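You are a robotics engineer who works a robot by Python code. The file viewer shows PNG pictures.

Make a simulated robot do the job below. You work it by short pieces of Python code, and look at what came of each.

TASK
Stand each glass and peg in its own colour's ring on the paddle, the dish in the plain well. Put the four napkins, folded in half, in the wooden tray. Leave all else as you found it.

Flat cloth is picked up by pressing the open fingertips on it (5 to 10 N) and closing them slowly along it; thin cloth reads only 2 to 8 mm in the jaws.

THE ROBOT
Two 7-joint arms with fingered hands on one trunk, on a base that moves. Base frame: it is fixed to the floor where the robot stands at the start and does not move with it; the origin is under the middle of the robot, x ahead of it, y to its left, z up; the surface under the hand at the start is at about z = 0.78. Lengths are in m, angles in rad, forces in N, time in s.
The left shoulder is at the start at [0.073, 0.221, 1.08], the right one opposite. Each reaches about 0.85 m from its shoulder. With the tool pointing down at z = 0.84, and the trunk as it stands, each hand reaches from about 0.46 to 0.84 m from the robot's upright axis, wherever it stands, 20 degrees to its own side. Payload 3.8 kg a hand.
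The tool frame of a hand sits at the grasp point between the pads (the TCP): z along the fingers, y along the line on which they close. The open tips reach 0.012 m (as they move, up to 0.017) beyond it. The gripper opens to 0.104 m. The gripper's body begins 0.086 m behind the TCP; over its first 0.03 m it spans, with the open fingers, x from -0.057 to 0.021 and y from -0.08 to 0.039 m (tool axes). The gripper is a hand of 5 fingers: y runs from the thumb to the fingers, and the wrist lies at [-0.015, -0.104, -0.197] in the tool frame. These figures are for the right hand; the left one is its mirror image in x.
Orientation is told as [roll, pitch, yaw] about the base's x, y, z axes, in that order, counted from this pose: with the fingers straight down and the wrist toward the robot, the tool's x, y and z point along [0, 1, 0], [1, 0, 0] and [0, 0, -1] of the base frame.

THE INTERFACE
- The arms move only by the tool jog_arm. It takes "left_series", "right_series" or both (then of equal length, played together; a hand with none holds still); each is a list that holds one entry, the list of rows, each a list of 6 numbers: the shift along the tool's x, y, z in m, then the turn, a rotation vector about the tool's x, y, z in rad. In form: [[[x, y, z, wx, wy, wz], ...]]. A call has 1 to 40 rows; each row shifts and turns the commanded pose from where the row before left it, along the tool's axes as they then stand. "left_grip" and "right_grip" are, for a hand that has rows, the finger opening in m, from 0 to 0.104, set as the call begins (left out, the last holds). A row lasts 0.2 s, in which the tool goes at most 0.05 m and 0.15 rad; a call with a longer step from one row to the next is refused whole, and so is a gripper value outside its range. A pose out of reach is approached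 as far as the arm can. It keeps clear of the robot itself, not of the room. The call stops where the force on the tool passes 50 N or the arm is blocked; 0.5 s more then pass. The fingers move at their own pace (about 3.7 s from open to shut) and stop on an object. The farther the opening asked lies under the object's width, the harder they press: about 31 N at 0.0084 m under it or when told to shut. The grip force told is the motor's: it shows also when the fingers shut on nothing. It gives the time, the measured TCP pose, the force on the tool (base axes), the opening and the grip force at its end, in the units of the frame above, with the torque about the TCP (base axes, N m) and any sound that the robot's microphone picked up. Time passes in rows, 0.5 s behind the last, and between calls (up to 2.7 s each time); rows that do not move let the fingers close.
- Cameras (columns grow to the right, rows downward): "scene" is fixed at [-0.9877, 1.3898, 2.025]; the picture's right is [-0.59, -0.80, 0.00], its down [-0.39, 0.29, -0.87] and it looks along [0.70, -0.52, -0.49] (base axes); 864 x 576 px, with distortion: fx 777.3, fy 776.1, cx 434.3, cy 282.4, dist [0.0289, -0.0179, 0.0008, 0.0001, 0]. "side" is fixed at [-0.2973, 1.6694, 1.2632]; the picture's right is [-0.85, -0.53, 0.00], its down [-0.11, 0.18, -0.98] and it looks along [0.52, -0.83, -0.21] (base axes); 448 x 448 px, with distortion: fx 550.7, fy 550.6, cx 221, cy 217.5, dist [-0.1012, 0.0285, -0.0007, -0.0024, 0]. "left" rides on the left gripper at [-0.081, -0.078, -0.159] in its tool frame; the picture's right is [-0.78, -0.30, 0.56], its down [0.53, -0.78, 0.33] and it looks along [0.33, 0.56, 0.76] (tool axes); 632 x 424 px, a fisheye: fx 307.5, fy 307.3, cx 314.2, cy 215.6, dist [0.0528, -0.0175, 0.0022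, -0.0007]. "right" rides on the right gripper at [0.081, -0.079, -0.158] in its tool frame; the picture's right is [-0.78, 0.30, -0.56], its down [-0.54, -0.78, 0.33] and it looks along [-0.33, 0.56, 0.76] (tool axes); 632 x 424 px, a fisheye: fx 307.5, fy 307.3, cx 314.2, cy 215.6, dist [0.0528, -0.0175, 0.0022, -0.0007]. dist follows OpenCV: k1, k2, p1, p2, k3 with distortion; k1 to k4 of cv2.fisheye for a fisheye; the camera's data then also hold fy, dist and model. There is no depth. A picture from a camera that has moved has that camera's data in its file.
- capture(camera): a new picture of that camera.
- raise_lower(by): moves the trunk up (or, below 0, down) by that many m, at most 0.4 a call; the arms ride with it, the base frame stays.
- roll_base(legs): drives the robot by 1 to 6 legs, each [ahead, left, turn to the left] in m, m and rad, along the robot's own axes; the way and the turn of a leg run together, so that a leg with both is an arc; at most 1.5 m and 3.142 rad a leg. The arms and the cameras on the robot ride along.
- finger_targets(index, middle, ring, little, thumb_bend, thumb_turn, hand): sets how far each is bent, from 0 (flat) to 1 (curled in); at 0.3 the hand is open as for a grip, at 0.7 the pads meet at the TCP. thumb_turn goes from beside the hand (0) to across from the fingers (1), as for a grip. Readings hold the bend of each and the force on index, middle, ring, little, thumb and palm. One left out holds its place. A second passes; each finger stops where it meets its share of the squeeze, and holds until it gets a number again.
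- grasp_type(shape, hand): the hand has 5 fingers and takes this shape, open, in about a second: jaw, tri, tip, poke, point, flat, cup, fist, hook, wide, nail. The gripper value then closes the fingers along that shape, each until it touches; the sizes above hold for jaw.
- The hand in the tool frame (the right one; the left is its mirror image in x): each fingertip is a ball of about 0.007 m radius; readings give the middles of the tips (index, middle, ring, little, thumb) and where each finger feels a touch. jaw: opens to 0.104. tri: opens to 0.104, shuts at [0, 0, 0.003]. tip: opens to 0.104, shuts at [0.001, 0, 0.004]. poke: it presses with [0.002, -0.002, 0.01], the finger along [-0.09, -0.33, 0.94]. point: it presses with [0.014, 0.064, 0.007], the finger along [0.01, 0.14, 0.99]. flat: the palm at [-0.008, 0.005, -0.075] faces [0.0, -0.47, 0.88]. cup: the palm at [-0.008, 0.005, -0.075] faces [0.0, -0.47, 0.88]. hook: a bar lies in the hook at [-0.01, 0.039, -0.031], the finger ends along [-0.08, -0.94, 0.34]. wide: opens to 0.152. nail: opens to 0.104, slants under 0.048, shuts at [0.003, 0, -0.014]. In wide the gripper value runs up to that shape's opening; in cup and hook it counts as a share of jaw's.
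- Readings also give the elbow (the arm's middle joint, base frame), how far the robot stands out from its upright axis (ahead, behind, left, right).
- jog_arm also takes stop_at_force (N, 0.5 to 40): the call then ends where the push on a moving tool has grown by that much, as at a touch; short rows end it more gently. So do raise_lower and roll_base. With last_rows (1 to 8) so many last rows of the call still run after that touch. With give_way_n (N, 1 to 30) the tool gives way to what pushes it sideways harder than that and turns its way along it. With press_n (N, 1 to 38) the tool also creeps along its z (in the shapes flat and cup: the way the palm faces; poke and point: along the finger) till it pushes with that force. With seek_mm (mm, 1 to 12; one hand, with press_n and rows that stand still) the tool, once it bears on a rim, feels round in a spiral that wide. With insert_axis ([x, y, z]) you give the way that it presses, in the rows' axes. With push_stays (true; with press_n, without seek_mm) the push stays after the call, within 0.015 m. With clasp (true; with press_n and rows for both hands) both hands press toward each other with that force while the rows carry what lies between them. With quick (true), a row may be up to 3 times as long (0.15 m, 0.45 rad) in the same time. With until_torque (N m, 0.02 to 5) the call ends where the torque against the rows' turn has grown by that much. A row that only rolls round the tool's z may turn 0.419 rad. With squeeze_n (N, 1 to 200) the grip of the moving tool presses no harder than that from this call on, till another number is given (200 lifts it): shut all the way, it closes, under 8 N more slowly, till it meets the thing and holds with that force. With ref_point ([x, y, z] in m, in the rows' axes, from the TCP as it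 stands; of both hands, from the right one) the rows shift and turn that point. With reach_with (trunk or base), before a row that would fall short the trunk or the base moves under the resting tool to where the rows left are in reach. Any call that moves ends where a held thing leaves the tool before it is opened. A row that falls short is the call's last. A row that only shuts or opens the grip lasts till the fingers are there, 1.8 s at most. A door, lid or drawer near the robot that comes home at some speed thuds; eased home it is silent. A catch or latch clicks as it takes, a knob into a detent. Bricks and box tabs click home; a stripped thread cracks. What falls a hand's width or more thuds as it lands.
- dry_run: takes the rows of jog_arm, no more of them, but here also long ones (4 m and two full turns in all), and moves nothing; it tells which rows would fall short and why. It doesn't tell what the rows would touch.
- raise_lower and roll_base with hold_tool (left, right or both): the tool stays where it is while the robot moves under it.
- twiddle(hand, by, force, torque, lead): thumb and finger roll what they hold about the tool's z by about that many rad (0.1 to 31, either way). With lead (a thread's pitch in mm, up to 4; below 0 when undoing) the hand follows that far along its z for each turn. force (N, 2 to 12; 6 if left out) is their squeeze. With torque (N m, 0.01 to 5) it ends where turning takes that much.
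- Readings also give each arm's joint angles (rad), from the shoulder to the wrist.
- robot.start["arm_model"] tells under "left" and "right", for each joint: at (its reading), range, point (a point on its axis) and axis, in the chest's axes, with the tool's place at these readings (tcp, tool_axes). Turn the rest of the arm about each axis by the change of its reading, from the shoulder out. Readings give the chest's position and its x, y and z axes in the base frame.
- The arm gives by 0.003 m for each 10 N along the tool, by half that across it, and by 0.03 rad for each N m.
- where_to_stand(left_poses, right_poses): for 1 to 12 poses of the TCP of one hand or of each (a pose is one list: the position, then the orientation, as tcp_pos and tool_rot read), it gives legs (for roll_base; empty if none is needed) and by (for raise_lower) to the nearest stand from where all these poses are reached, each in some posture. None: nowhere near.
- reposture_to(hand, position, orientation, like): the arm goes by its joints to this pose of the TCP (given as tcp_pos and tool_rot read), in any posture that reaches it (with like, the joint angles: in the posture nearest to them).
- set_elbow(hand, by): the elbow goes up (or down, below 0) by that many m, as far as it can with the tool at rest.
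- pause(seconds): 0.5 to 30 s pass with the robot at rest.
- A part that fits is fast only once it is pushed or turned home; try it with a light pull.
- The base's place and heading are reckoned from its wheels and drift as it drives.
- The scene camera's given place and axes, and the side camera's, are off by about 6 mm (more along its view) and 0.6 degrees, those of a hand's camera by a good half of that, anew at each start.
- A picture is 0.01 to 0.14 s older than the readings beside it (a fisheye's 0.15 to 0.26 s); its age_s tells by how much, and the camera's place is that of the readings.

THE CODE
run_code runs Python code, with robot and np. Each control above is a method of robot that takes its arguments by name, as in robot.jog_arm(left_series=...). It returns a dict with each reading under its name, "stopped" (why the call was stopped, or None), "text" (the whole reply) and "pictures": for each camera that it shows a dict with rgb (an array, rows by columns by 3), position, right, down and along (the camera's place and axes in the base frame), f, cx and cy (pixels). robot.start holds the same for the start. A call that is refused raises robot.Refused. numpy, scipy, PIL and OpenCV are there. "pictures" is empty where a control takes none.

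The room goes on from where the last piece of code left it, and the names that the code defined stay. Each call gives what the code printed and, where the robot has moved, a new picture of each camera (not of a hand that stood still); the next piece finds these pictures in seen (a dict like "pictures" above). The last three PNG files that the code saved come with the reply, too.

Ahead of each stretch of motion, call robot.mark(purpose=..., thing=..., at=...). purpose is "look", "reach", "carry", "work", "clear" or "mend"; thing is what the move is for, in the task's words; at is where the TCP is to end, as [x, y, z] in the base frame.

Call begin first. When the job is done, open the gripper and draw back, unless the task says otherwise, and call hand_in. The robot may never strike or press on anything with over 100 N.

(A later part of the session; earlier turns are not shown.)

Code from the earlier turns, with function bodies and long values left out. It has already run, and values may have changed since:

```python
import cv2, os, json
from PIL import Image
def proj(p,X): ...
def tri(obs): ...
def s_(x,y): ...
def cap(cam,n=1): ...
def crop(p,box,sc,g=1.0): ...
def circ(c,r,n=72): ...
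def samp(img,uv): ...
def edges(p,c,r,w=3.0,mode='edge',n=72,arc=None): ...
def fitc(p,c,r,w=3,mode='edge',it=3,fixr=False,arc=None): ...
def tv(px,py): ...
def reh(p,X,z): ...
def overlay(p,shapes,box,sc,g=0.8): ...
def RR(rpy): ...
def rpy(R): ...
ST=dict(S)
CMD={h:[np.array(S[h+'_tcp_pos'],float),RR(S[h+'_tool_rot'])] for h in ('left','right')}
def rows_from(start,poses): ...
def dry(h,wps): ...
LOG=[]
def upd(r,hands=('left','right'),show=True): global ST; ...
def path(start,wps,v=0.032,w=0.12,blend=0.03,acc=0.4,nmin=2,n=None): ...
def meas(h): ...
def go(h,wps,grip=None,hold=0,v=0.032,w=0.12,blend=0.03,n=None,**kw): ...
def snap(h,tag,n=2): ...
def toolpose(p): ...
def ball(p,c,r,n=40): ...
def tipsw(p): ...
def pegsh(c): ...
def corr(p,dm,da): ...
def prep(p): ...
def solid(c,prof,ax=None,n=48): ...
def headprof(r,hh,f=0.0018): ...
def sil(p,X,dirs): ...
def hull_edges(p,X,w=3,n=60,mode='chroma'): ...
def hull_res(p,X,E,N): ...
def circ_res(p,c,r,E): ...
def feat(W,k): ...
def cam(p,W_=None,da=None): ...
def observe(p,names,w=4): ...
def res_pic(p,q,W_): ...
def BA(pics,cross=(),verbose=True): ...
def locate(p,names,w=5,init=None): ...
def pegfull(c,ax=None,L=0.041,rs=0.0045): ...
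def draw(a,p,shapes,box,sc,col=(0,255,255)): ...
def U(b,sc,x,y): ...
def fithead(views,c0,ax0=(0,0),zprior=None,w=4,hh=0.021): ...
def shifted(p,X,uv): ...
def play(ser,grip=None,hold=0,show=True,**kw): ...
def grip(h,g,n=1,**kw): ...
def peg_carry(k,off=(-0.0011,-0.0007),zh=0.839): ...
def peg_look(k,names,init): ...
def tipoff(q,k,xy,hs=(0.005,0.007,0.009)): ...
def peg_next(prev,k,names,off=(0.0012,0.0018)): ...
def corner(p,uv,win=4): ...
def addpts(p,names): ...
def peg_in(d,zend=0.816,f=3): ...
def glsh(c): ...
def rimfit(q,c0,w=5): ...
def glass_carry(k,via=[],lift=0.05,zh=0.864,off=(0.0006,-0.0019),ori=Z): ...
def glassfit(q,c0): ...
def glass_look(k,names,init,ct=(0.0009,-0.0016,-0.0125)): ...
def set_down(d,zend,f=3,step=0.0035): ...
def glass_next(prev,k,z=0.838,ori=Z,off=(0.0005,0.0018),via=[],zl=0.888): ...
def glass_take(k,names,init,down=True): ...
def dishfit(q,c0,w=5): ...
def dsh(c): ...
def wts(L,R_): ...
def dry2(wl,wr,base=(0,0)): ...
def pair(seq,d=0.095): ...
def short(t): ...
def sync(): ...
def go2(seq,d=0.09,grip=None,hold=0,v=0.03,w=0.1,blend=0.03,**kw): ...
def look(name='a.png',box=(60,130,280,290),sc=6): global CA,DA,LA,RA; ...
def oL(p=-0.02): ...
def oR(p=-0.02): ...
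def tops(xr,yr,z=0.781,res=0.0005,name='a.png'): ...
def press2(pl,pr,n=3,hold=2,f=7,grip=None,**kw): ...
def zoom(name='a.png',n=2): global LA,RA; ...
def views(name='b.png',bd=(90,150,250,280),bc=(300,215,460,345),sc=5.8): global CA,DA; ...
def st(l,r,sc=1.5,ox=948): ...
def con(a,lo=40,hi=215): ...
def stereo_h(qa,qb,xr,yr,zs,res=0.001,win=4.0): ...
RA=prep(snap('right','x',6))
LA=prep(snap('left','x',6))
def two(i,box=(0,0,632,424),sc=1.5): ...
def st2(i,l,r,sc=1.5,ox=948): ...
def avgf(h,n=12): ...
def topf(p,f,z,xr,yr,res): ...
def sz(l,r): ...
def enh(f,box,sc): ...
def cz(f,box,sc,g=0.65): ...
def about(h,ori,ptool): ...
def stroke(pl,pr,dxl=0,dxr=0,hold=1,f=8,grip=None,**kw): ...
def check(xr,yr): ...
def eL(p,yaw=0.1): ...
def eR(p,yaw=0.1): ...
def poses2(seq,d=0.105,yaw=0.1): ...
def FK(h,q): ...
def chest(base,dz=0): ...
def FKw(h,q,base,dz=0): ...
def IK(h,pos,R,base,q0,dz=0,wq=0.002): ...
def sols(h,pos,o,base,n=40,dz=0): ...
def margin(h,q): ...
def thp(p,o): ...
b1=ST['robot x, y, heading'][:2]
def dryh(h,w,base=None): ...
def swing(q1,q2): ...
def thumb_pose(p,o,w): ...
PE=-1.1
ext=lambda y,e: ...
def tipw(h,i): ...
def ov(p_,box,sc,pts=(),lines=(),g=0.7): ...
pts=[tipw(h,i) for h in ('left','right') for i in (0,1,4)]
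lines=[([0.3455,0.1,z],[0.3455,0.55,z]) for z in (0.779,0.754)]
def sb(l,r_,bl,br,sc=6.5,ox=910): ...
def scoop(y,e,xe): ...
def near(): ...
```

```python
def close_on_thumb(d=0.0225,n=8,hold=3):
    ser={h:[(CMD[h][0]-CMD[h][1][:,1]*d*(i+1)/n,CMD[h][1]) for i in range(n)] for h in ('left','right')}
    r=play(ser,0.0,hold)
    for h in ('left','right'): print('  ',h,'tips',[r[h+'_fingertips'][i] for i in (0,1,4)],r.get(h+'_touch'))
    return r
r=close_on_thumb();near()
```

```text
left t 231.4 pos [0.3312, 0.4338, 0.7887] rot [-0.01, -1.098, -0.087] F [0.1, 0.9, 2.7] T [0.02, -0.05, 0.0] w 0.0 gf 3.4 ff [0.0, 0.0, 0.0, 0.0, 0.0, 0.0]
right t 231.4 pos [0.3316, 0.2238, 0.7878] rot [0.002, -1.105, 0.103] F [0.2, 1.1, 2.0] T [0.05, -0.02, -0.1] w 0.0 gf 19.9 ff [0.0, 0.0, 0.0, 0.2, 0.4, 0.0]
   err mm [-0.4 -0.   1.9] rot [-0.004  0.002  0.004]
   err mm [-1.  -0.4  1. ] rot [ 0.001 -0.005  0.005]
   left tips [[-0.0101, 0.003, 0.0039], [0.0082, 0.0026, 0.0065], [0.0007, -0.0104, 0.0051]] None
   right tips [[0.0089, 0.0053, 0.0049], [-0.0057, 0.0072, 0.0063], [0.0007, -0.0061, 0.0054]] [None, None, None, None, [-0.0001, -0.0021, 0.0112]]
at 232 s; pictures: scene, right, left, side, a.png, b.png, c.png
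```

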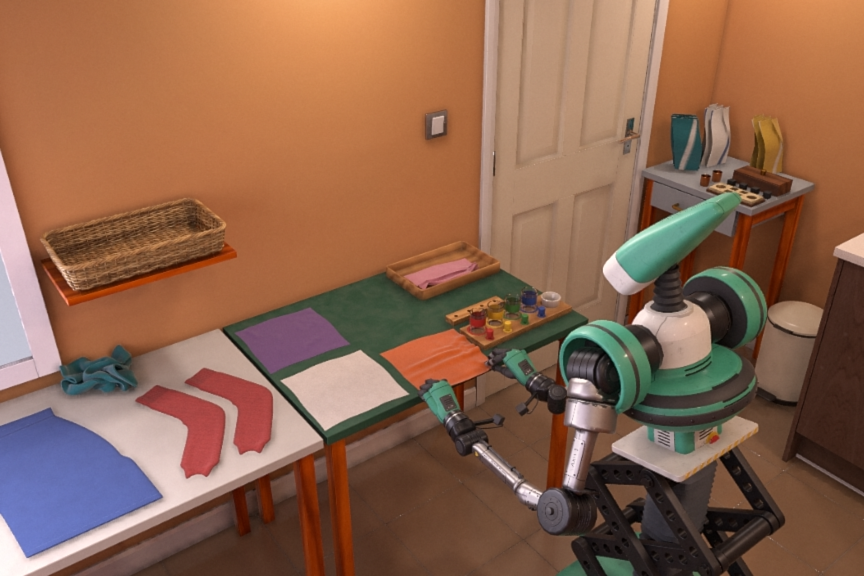

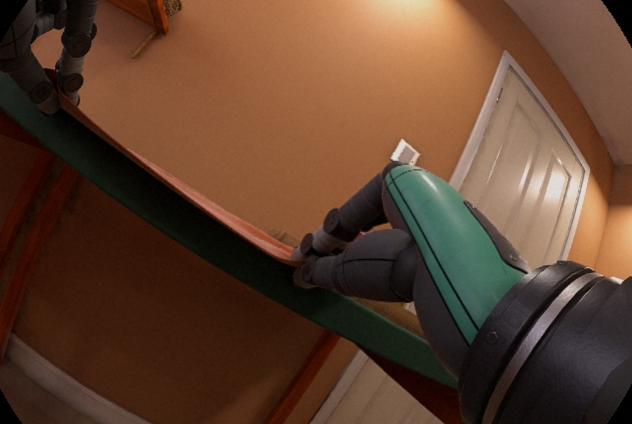

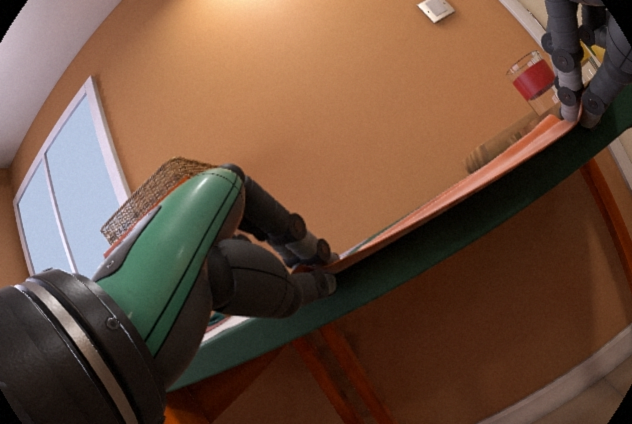

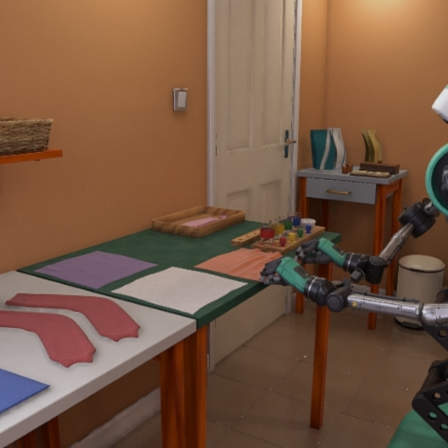

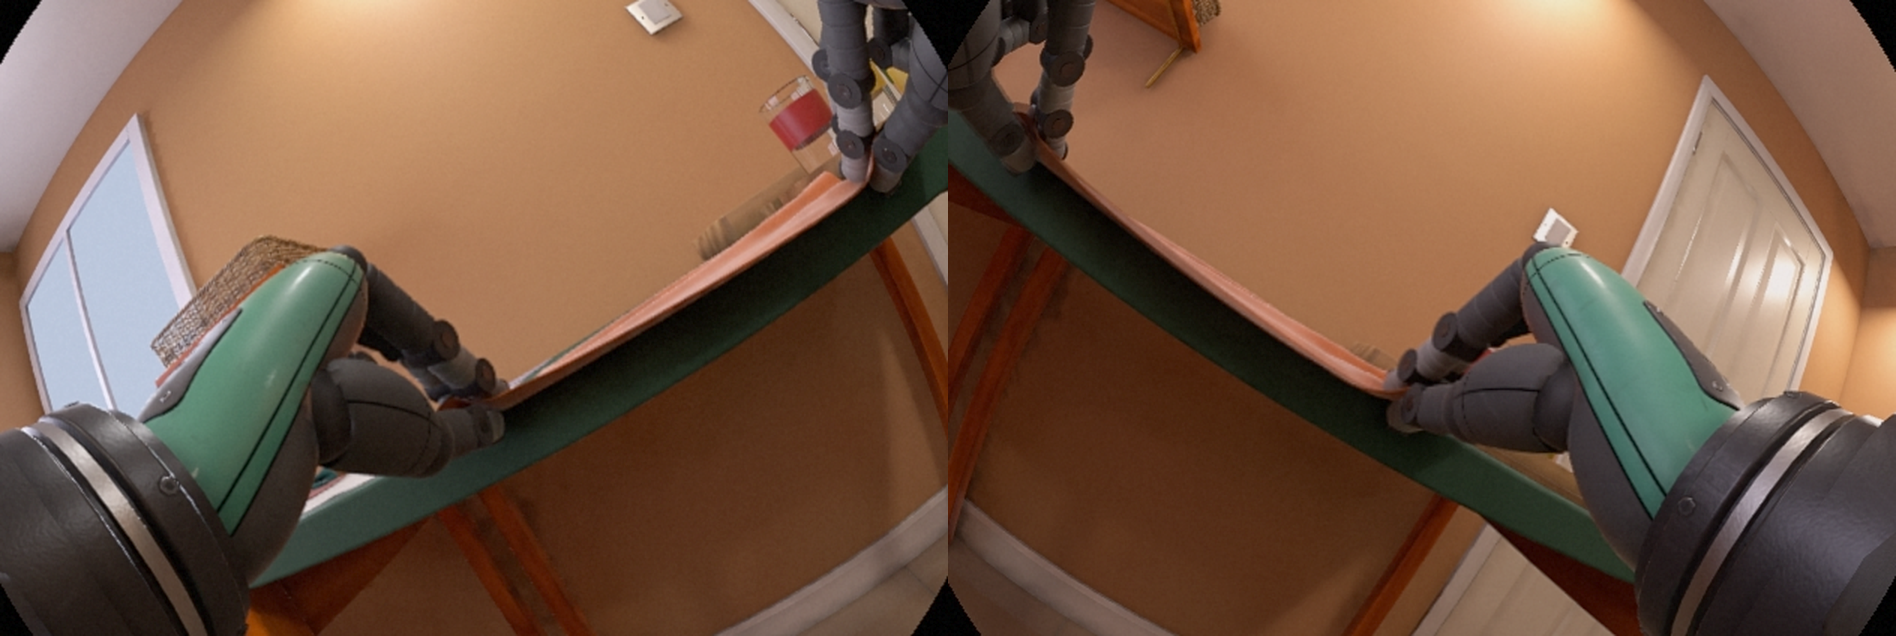

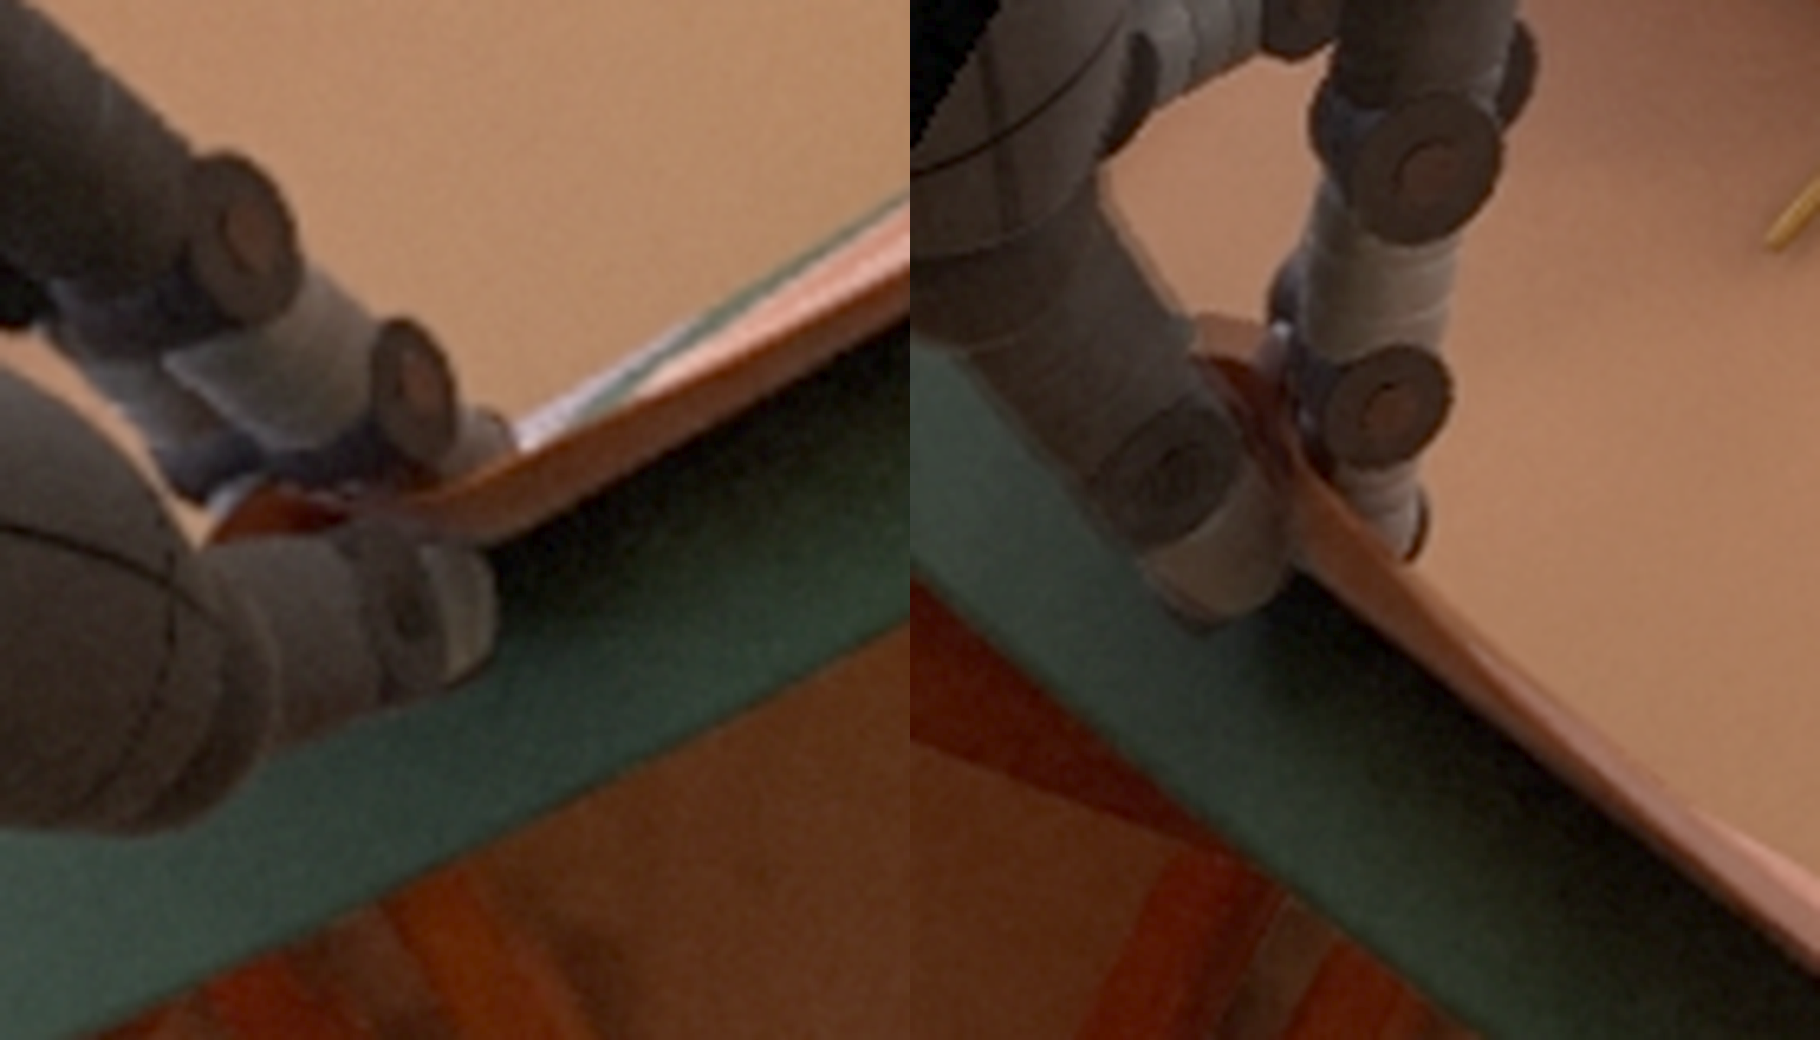

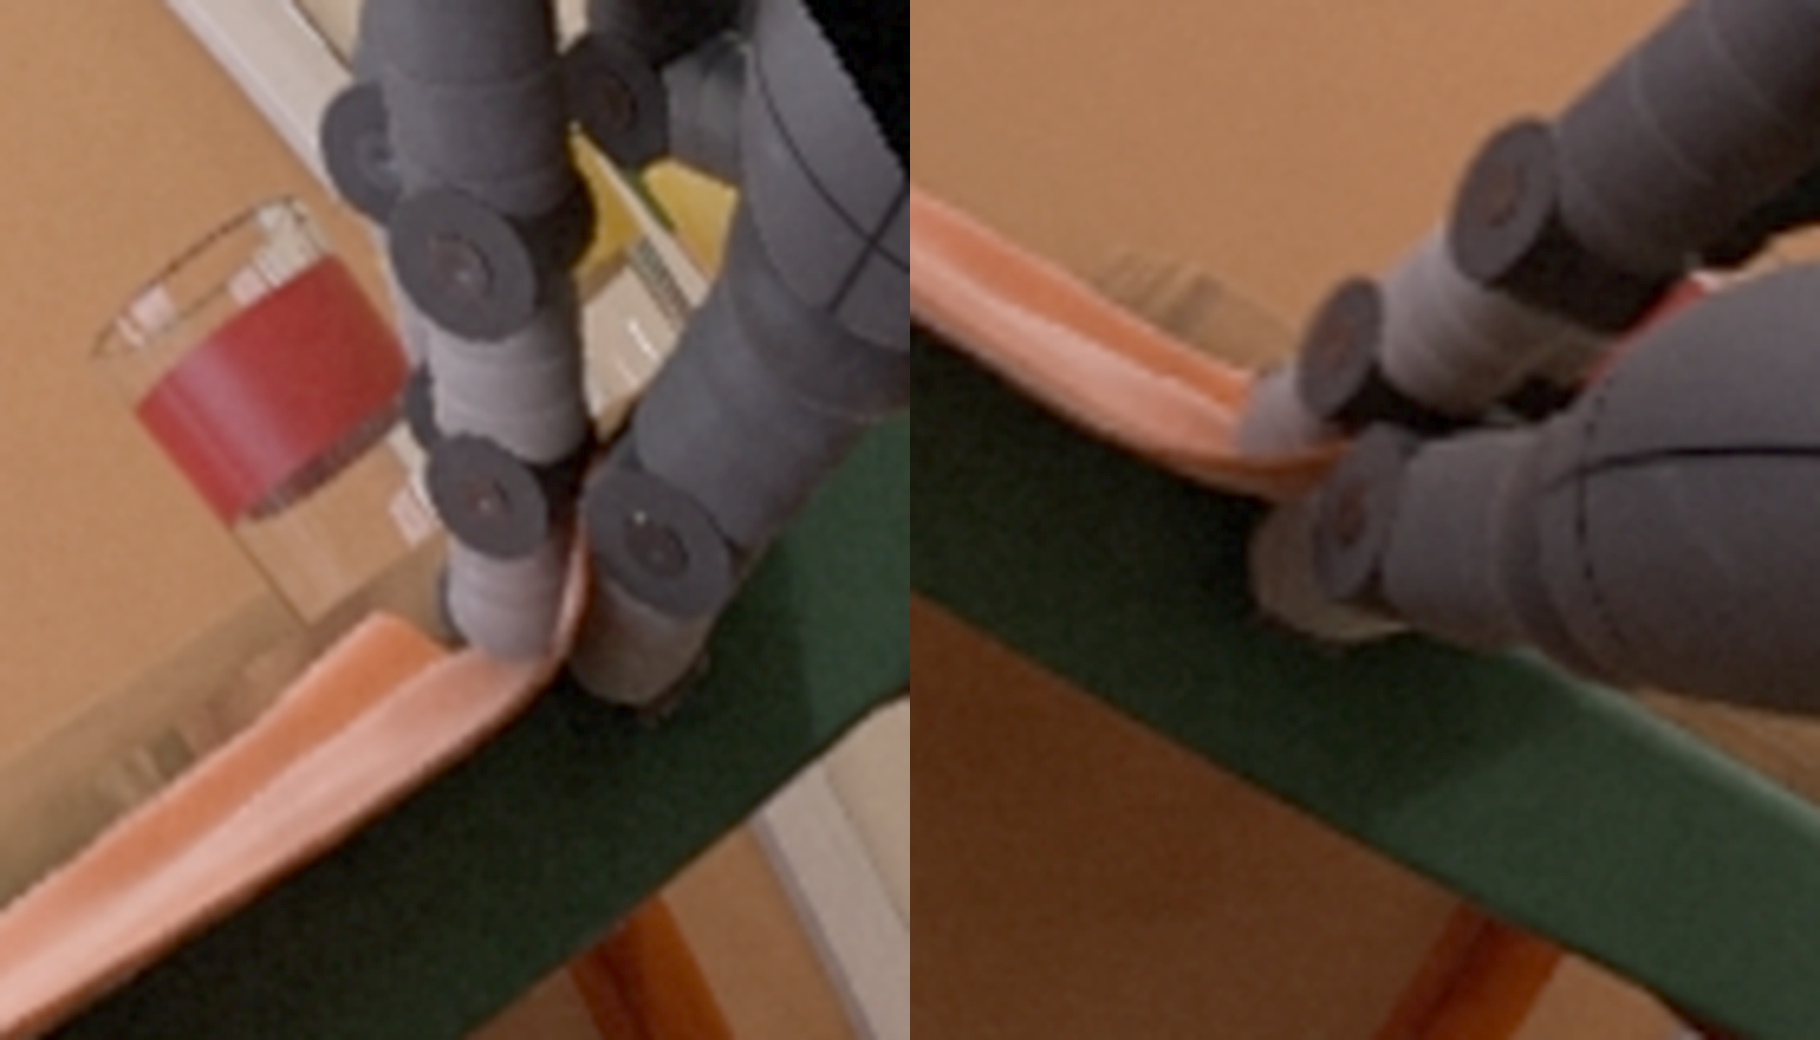

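```python
yl,yr=0.4335,0.2245
def pp(seq,d,yaw=0.1): return [([x,y+d,z],eL(p,yaw)) for x,y,z,p in seq],[([x,y-d,z],eR(p,yaw)) for x,y,z,p in seq]
DD=(yl-yr)/2
seq=[(0.333,0.329,0.825,-1.05),(0.385,0.329,0.94,-0.75),(0.43,0.329,1.03,-0.5),(0.435,0.329,1.065,-0.45)]
wl,wr=pp(seq,DD);t_=dry2(wl,wr,None);print(t_)
if t_.startswith('every'):
    robot.mark(purpose='carry',thing='orange napkin',at=[0.79,0.01,0.81])
    r=go2((wl,wr),v=0.022,w=0.08,blend=0.04);print(ST['right_joint angles'],ST['left_joint angles'],ST['left_elbow'],ST['right_elbow'])
    look();views('b.png',bd=(150,120,330,300),bc=(360,220,540,400),sc=5)
```

```text
every row is in reach
left t 235.6 pos [0.4365, 0.4334, 1.0649] rot [0.0, -0.452, -0.098] F [-0.2, -0.5, 0.3] T [0.05, 0.0, 0.05] w 0.0 gf 20.0 ff [0.0, 0.1, 0.1, 0.0, 0.0, 0.1]
right t 235.6 pos [0.4348, 0.2245, 1.0646] rot [-0.002, -0.452, 0.106] F [-0.1, 1.2, 0.0] T [-0.07, -0.02, -0.13] w 0.0 gf 20.2 ff [0.0, 0.1, 0.1, 0.1, 0.0, 0.1]
   err mm [ 1.5 -0.1 -0.1] rot [-0.    -0.002  0.002]
   err mm [-0.2 -0.  -0.4] rot [-0.002 -0.002  0.005]
[1.56, -0.005, -0.955, 1.47, 0.248, -1.541, 0.901] [1.061, 0.764, -0.169, 1.822, 0.763, -1.368, 0.237] [0.0449, 0.5419, 0.9581] [0.1549, -0.073, 1.029]
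at 240 s; pictures: scene, right, left, side, a.png, b.png
```

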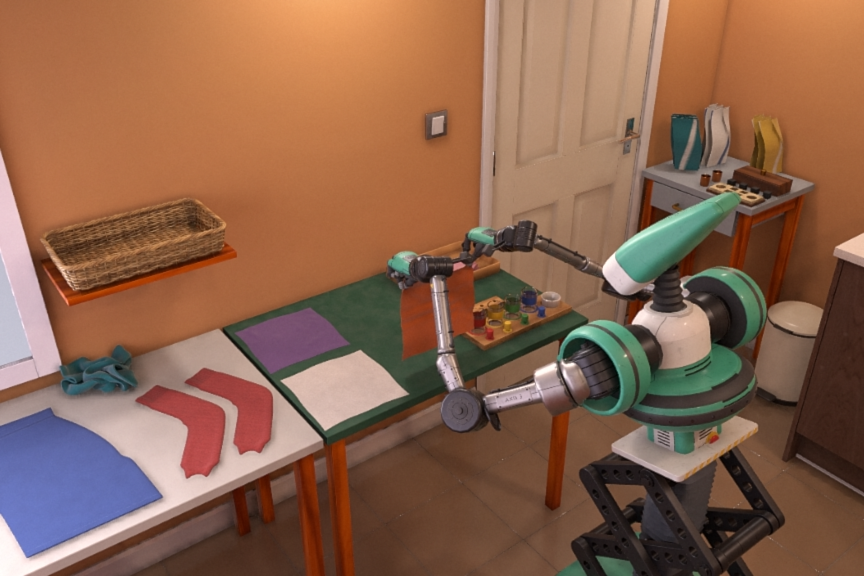

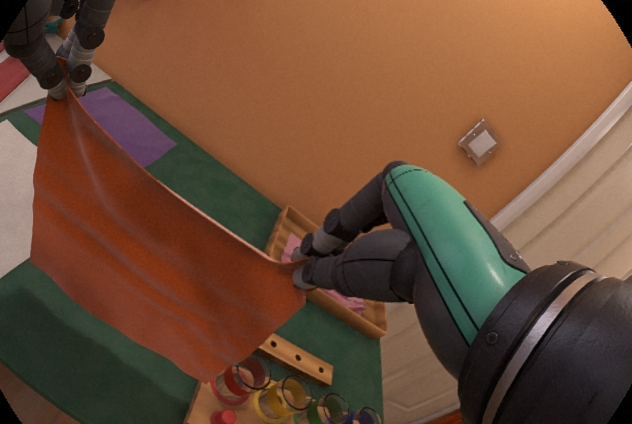

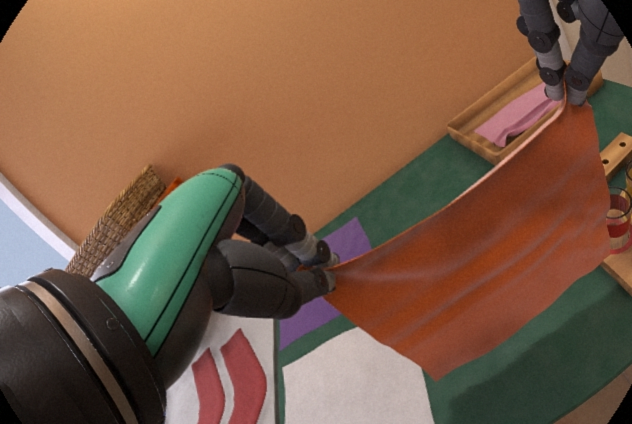

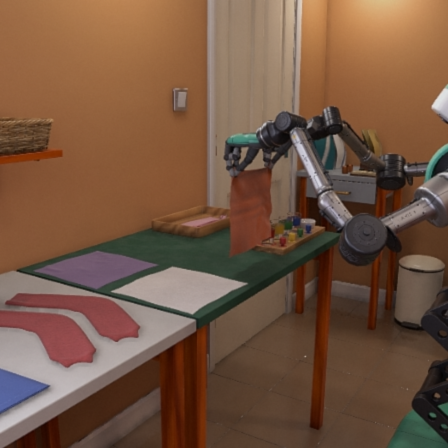

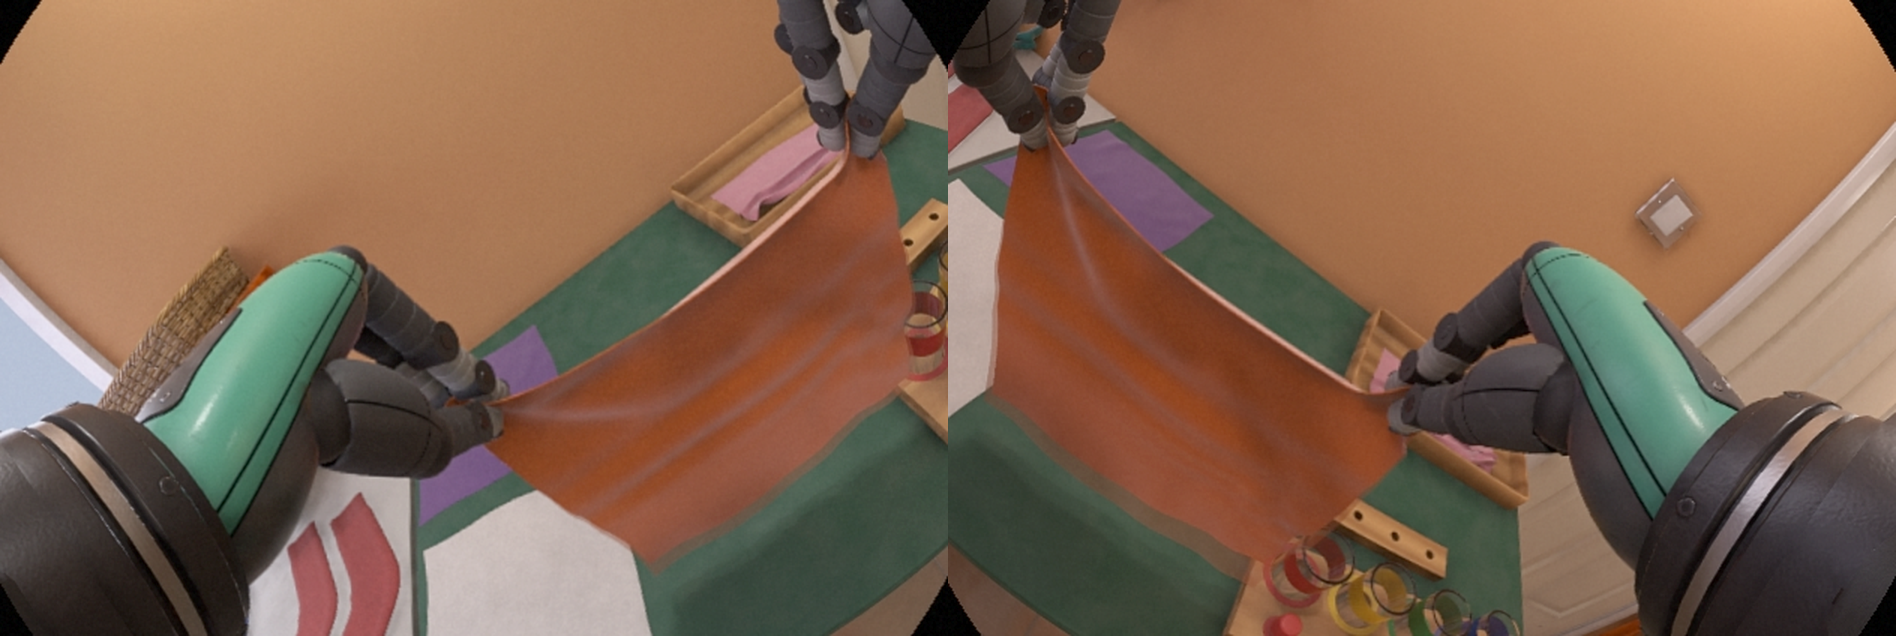

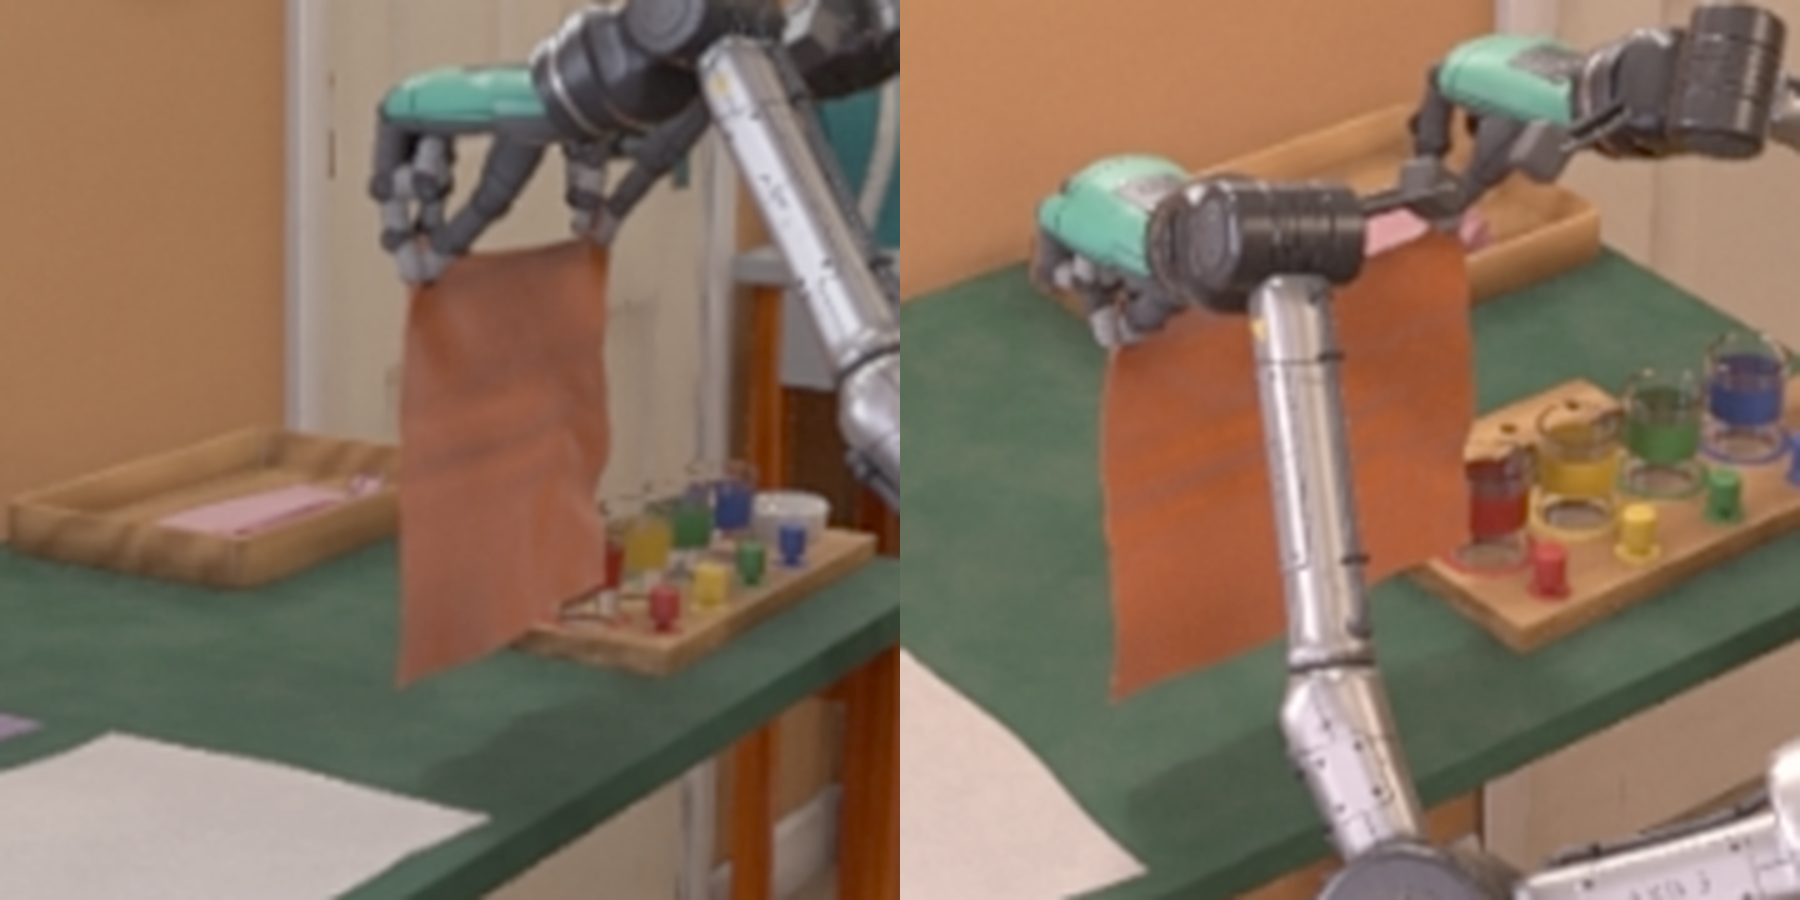

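```python
def track(h,q,start,wps,base,dz=0):
    out=[];q=np.array(q,float)
    for p_,R_ in path(start,wps,0.012,0.04):
        q,e=IK(h,p_,R_,base,q,dz,wq=0.003);out.append((p_,q.copy(),e,FKw(h,q,base,dz)[2]))
    return out
# check the predictor on the last lift
prev=[e for e in LOG if e.get('t')==231.4][0]
for h,w in (('left',wl),('right',wr)):
    o=track(h,prev[h+'_joint angles'],[np.array(prev[h+'_tcp_pos']),RR(prev[h+'_tool_rot'])],w,b1)
    print(h,np.round(o[-1][1],2),np.round(o[-1][3][3],3),'true',ST[h+'_joint angles'],ST[h+'_elbow'])
b2=(0.095,0.122)
seq=[(0.72,0.05,1.065,-0.45),(0.745,0.01,1.05,-0.45),(0.80,0.01,1.02,-0.42),(0.91,0.01,0.91,-0.4),(0.86,0.01,0.87,-0.4),(0.795,0.01,0.812,-0.4)]
wl2,wr2=pp(seq,DD)
for h,w in (('left',wl2),('right',wr2)):
    o=track(h,ST[h+'_joint angles'],[CMD[h][0]+[0.3,0,0],CMD[h][1]],w,b2)
    for a in o[::6]+[o[-1]]: print(h,np.round(a[0],3),np.round(a[1],2),round(a[2],4),'elbow',np.round(a[3][3],3))
```

```text
left [ 1.04  0.78 -0.15  1.83  0.77 -1.37  0.24] [0.044 0.543 0.958] true [1.061, 0.764, -0.169, 1.822, 0.763, -1.368, 0.237] [0.0449, 0.5419, 0.9581]
right [ 1.57 -0.01 -0.97  1.46  0.26 -1.54  0.92] [ 0.154 -0.075  1.034] true [1.56, -0.005, -0.955, 1.47, 0.248, -1.541, 0.901] [0.1549, -0.073, 1.029]
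left [0.735 0.429 1.065] [ 1.05  0.77 -0.16  1.84  0.76 -1.37  0.25] 0.0 elbow [0.346 0.541 0.958]
left [0.731 0.36  1.065] [ 1.11  0.67 -0.29  1.92  0.63 -1.45  0.38] 0.0 elbow [0.368 0.517 0.955]
left [0.727 0.29  1.065] [ 1.18  0.55 -0.43  1.94  0.5  -1.52  0.5 ] 0.0 elbow [0.394 0.483 0.956]
left [0.723 0.219 1.065] [ 1.25  0.41 -0.57  1.92  0.38 -1.58  0.6 ] 0.0 elbow [0.417 0.443 0.962]
left [0.725 0.15  1.062] [ 1.32  0.26 -0.69  1.83  0.27 -1.61  0.69] 0.0 elbow [0.435 0.397 0.971]
left [0.769 0.115 1.037] [ 1.36  0.16 -0.75  1.59  0.22 -1.47  0.7 ] 0.0 elbow [0.442 0.366 0.978]
left [0.825 0.114 0.995] [ 1.37  0.11 -0.77  1.33  0.21 -1.27  0.67] 0.0 elbow [0.444 0.352 0.981]
left [0.876 0.114 0.944] [ 1.4   0.03 -0.79  1.02  0.2  -1.04  0.64] 0.0 elbow [0.447 0.329 0.989]
left [0.893 0.114 0.896] [ 1.39 -0.01 -0.81  0.86  0.18 -0.9   0.65] 0.0 elbow [0.444 0.316 0.984]
left [0.838 0.114 0.851] [ 1.18  0.11 -0.85  1.21  0.07 -1.01  0.77] 0.0 elbow [0.419 0.352 0.928]
left [0.795 0.114 0.812] [ 1.03  0.19 -0.88  1.4  -0.01 -1.05  0.85] 0.0 elbow [0.393 0.373 0.894]
left [0.795 0.114 0.812] [ 1.03  0.19 -0.88  1.4  -0.01 -1.05  0.85] 0.0 elbow [0.393 0.373 0.894]
right [0.735 0.22  1.065] [ 1.56 -0.   -0.95  1.48  0.25 -1.54  0.9 ] 0.0 elbow [ 0.454 -0.077  1.029]
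right [0.731 0.151 1.065] [ 1.49  0.19 -0.89  1.67  0.31 -1.57  0.85] 0.0 elbow [ 0.45  -0.133  1.011]
right [0.727 0.081 1.065] [ 1.42  0.37 -0.79  1.82  0.4  -1.56  0.78] 0.0 elbow [ 0.434 -0.187  0.998]
right [0.723 0.01  1.065] [ 1.34  0.55 -0.68  1.92  0.5  -1.51  0.7 ] 0.0 elbow [ 0.409 -0.237  0.988]
right [ 0.725 -0.059  1.062] [ 1.26  0.71 -0.56  1.95  0.62 -1.43  0.61] 0.0 elbow [ 0.377 -0.28   0.984]
right [ 0.769 -0.094  1.037] [ 1.24  0.72 -0.56  1.78  0.65 -1.28  0.5 ] 0.0 elbow [ 0.374 -0.281  0.98 ]
right [ 0.825 -0.094  0.995] [ 1.27  0.61 -0.62  1.52  0.61 -1.14  0.42] 0.0 elbow [ 0.393 -0.254  0.976]
right [ 0.876 -0.094  0.944] [ 1.29  0.5  -0.67  1.24  0.59 -0.96  0.33] 0.0 elbow [ 0.41  -0.225  0.974]
right [ 0.893 -0.094  0.896] [ 1.27  0.45 -0.69  1.11  0.57 -0.84  0.3 ] 0.0 elbow [ 0.412 -0.211  0.965]
right [ 0.838 -0.094  0.851] [ 1.05  0.58 -0.67  1.42  0.48 -0.85  0.45] 0.0 elbow [ 0.368 -0.246  0.925]
right [ 0.795 -0.094  0.812] [ 0.87  0.66 -0.64  1.59  0.39 -0.84  0.56] 0.0 elbow [ 0.331 -0.267  0.903]
right [ 0.795 -0.094  0.812] [ 0.87  0.66 -0.64  1.59  0.39 -0.84  0.56] 0.0 elbow [ 0.331 -0.267  0.903]
at 240 s; pictures: none, as the robot has not moved
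```

```python
r=upd(robot.roll_base(legs=[[0.30,0.0,0.0]]));print(r['robot x, y, heading']);sync()
if not r.get('stopped'):
    seq=[(0.715,0.06,1.068,-0.45),(0.725,0.01,1.066,-0.45)]
    wl,wr=pp(seq,DD)
    r=go2((wl,wr),v=0.028,w=0.08,blend=0.03);print(ST['left_elbow'],ST['right_elbow'])
look();views('b.png',bd=(110,110,290,290),bc=(350,170,530,350),sc=5)
tops((0.68,0.98),(-0.2,0.22),0.815,0.0005,'c.png')
```

```text
left t 247.1 pos [0.7352, 0.4295, 1.0652] rot [-0.003, -0.445, -0.098] F [-0.2, -0.4, 0.3] T [0.04, 0.0, 0.05] w 0.0 gf 20.0 ff [0.1, 0.0, 0.0, 0.1, 0.0, 0.0]
right t 247.1 pos [0.7329, 0.2205, 1.0653] rot [-0.002, -0.454, 0.103] F [0.1, 0.5, -0.4] T [0.0, -0.02, -0.05] w 0.0 gf 19.8 ff [0.0, 0.1, 0.0, 0.0, 0.0, 0.0]
[0.0956, 0.1209, -0.004]
left t 250.6 pos [0.7253, 0.1143, 1.0659] rot [-0.002, -0.452, -0.1] F [-0.2, -0.6, 0.3] T [0.04, 0.0, 0.04] w 0.0 gf 20.0 ff [0.0, 0.0, 0.0, 0.0, 0.1, 0.1]
right t 250.6 pos [0.7255, -0.0954, 1.0659] rot [-0.002, -0.452, 0.103] F [0.3, 1.1, 0.2] T [-0.05, 0.06, -0.1] w 0.0 gf 20.0 ff [0.1, 0.1, 0.0, 0.1, 0.0, 0.0]
   err mm [ 0.3 -0.2 -0.1] rot [-0.002 -0.002 -0.001]
   err mm [ 0.5 -0.9 -0.1] rot [-0.002 -0.002  0.002]
[0.4421, 0.3811, 0.9919] [0.361, -0.298, 0.9861]
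at 255 s; pictures: scene, right, left, side, a.png, b.png, c.png
```

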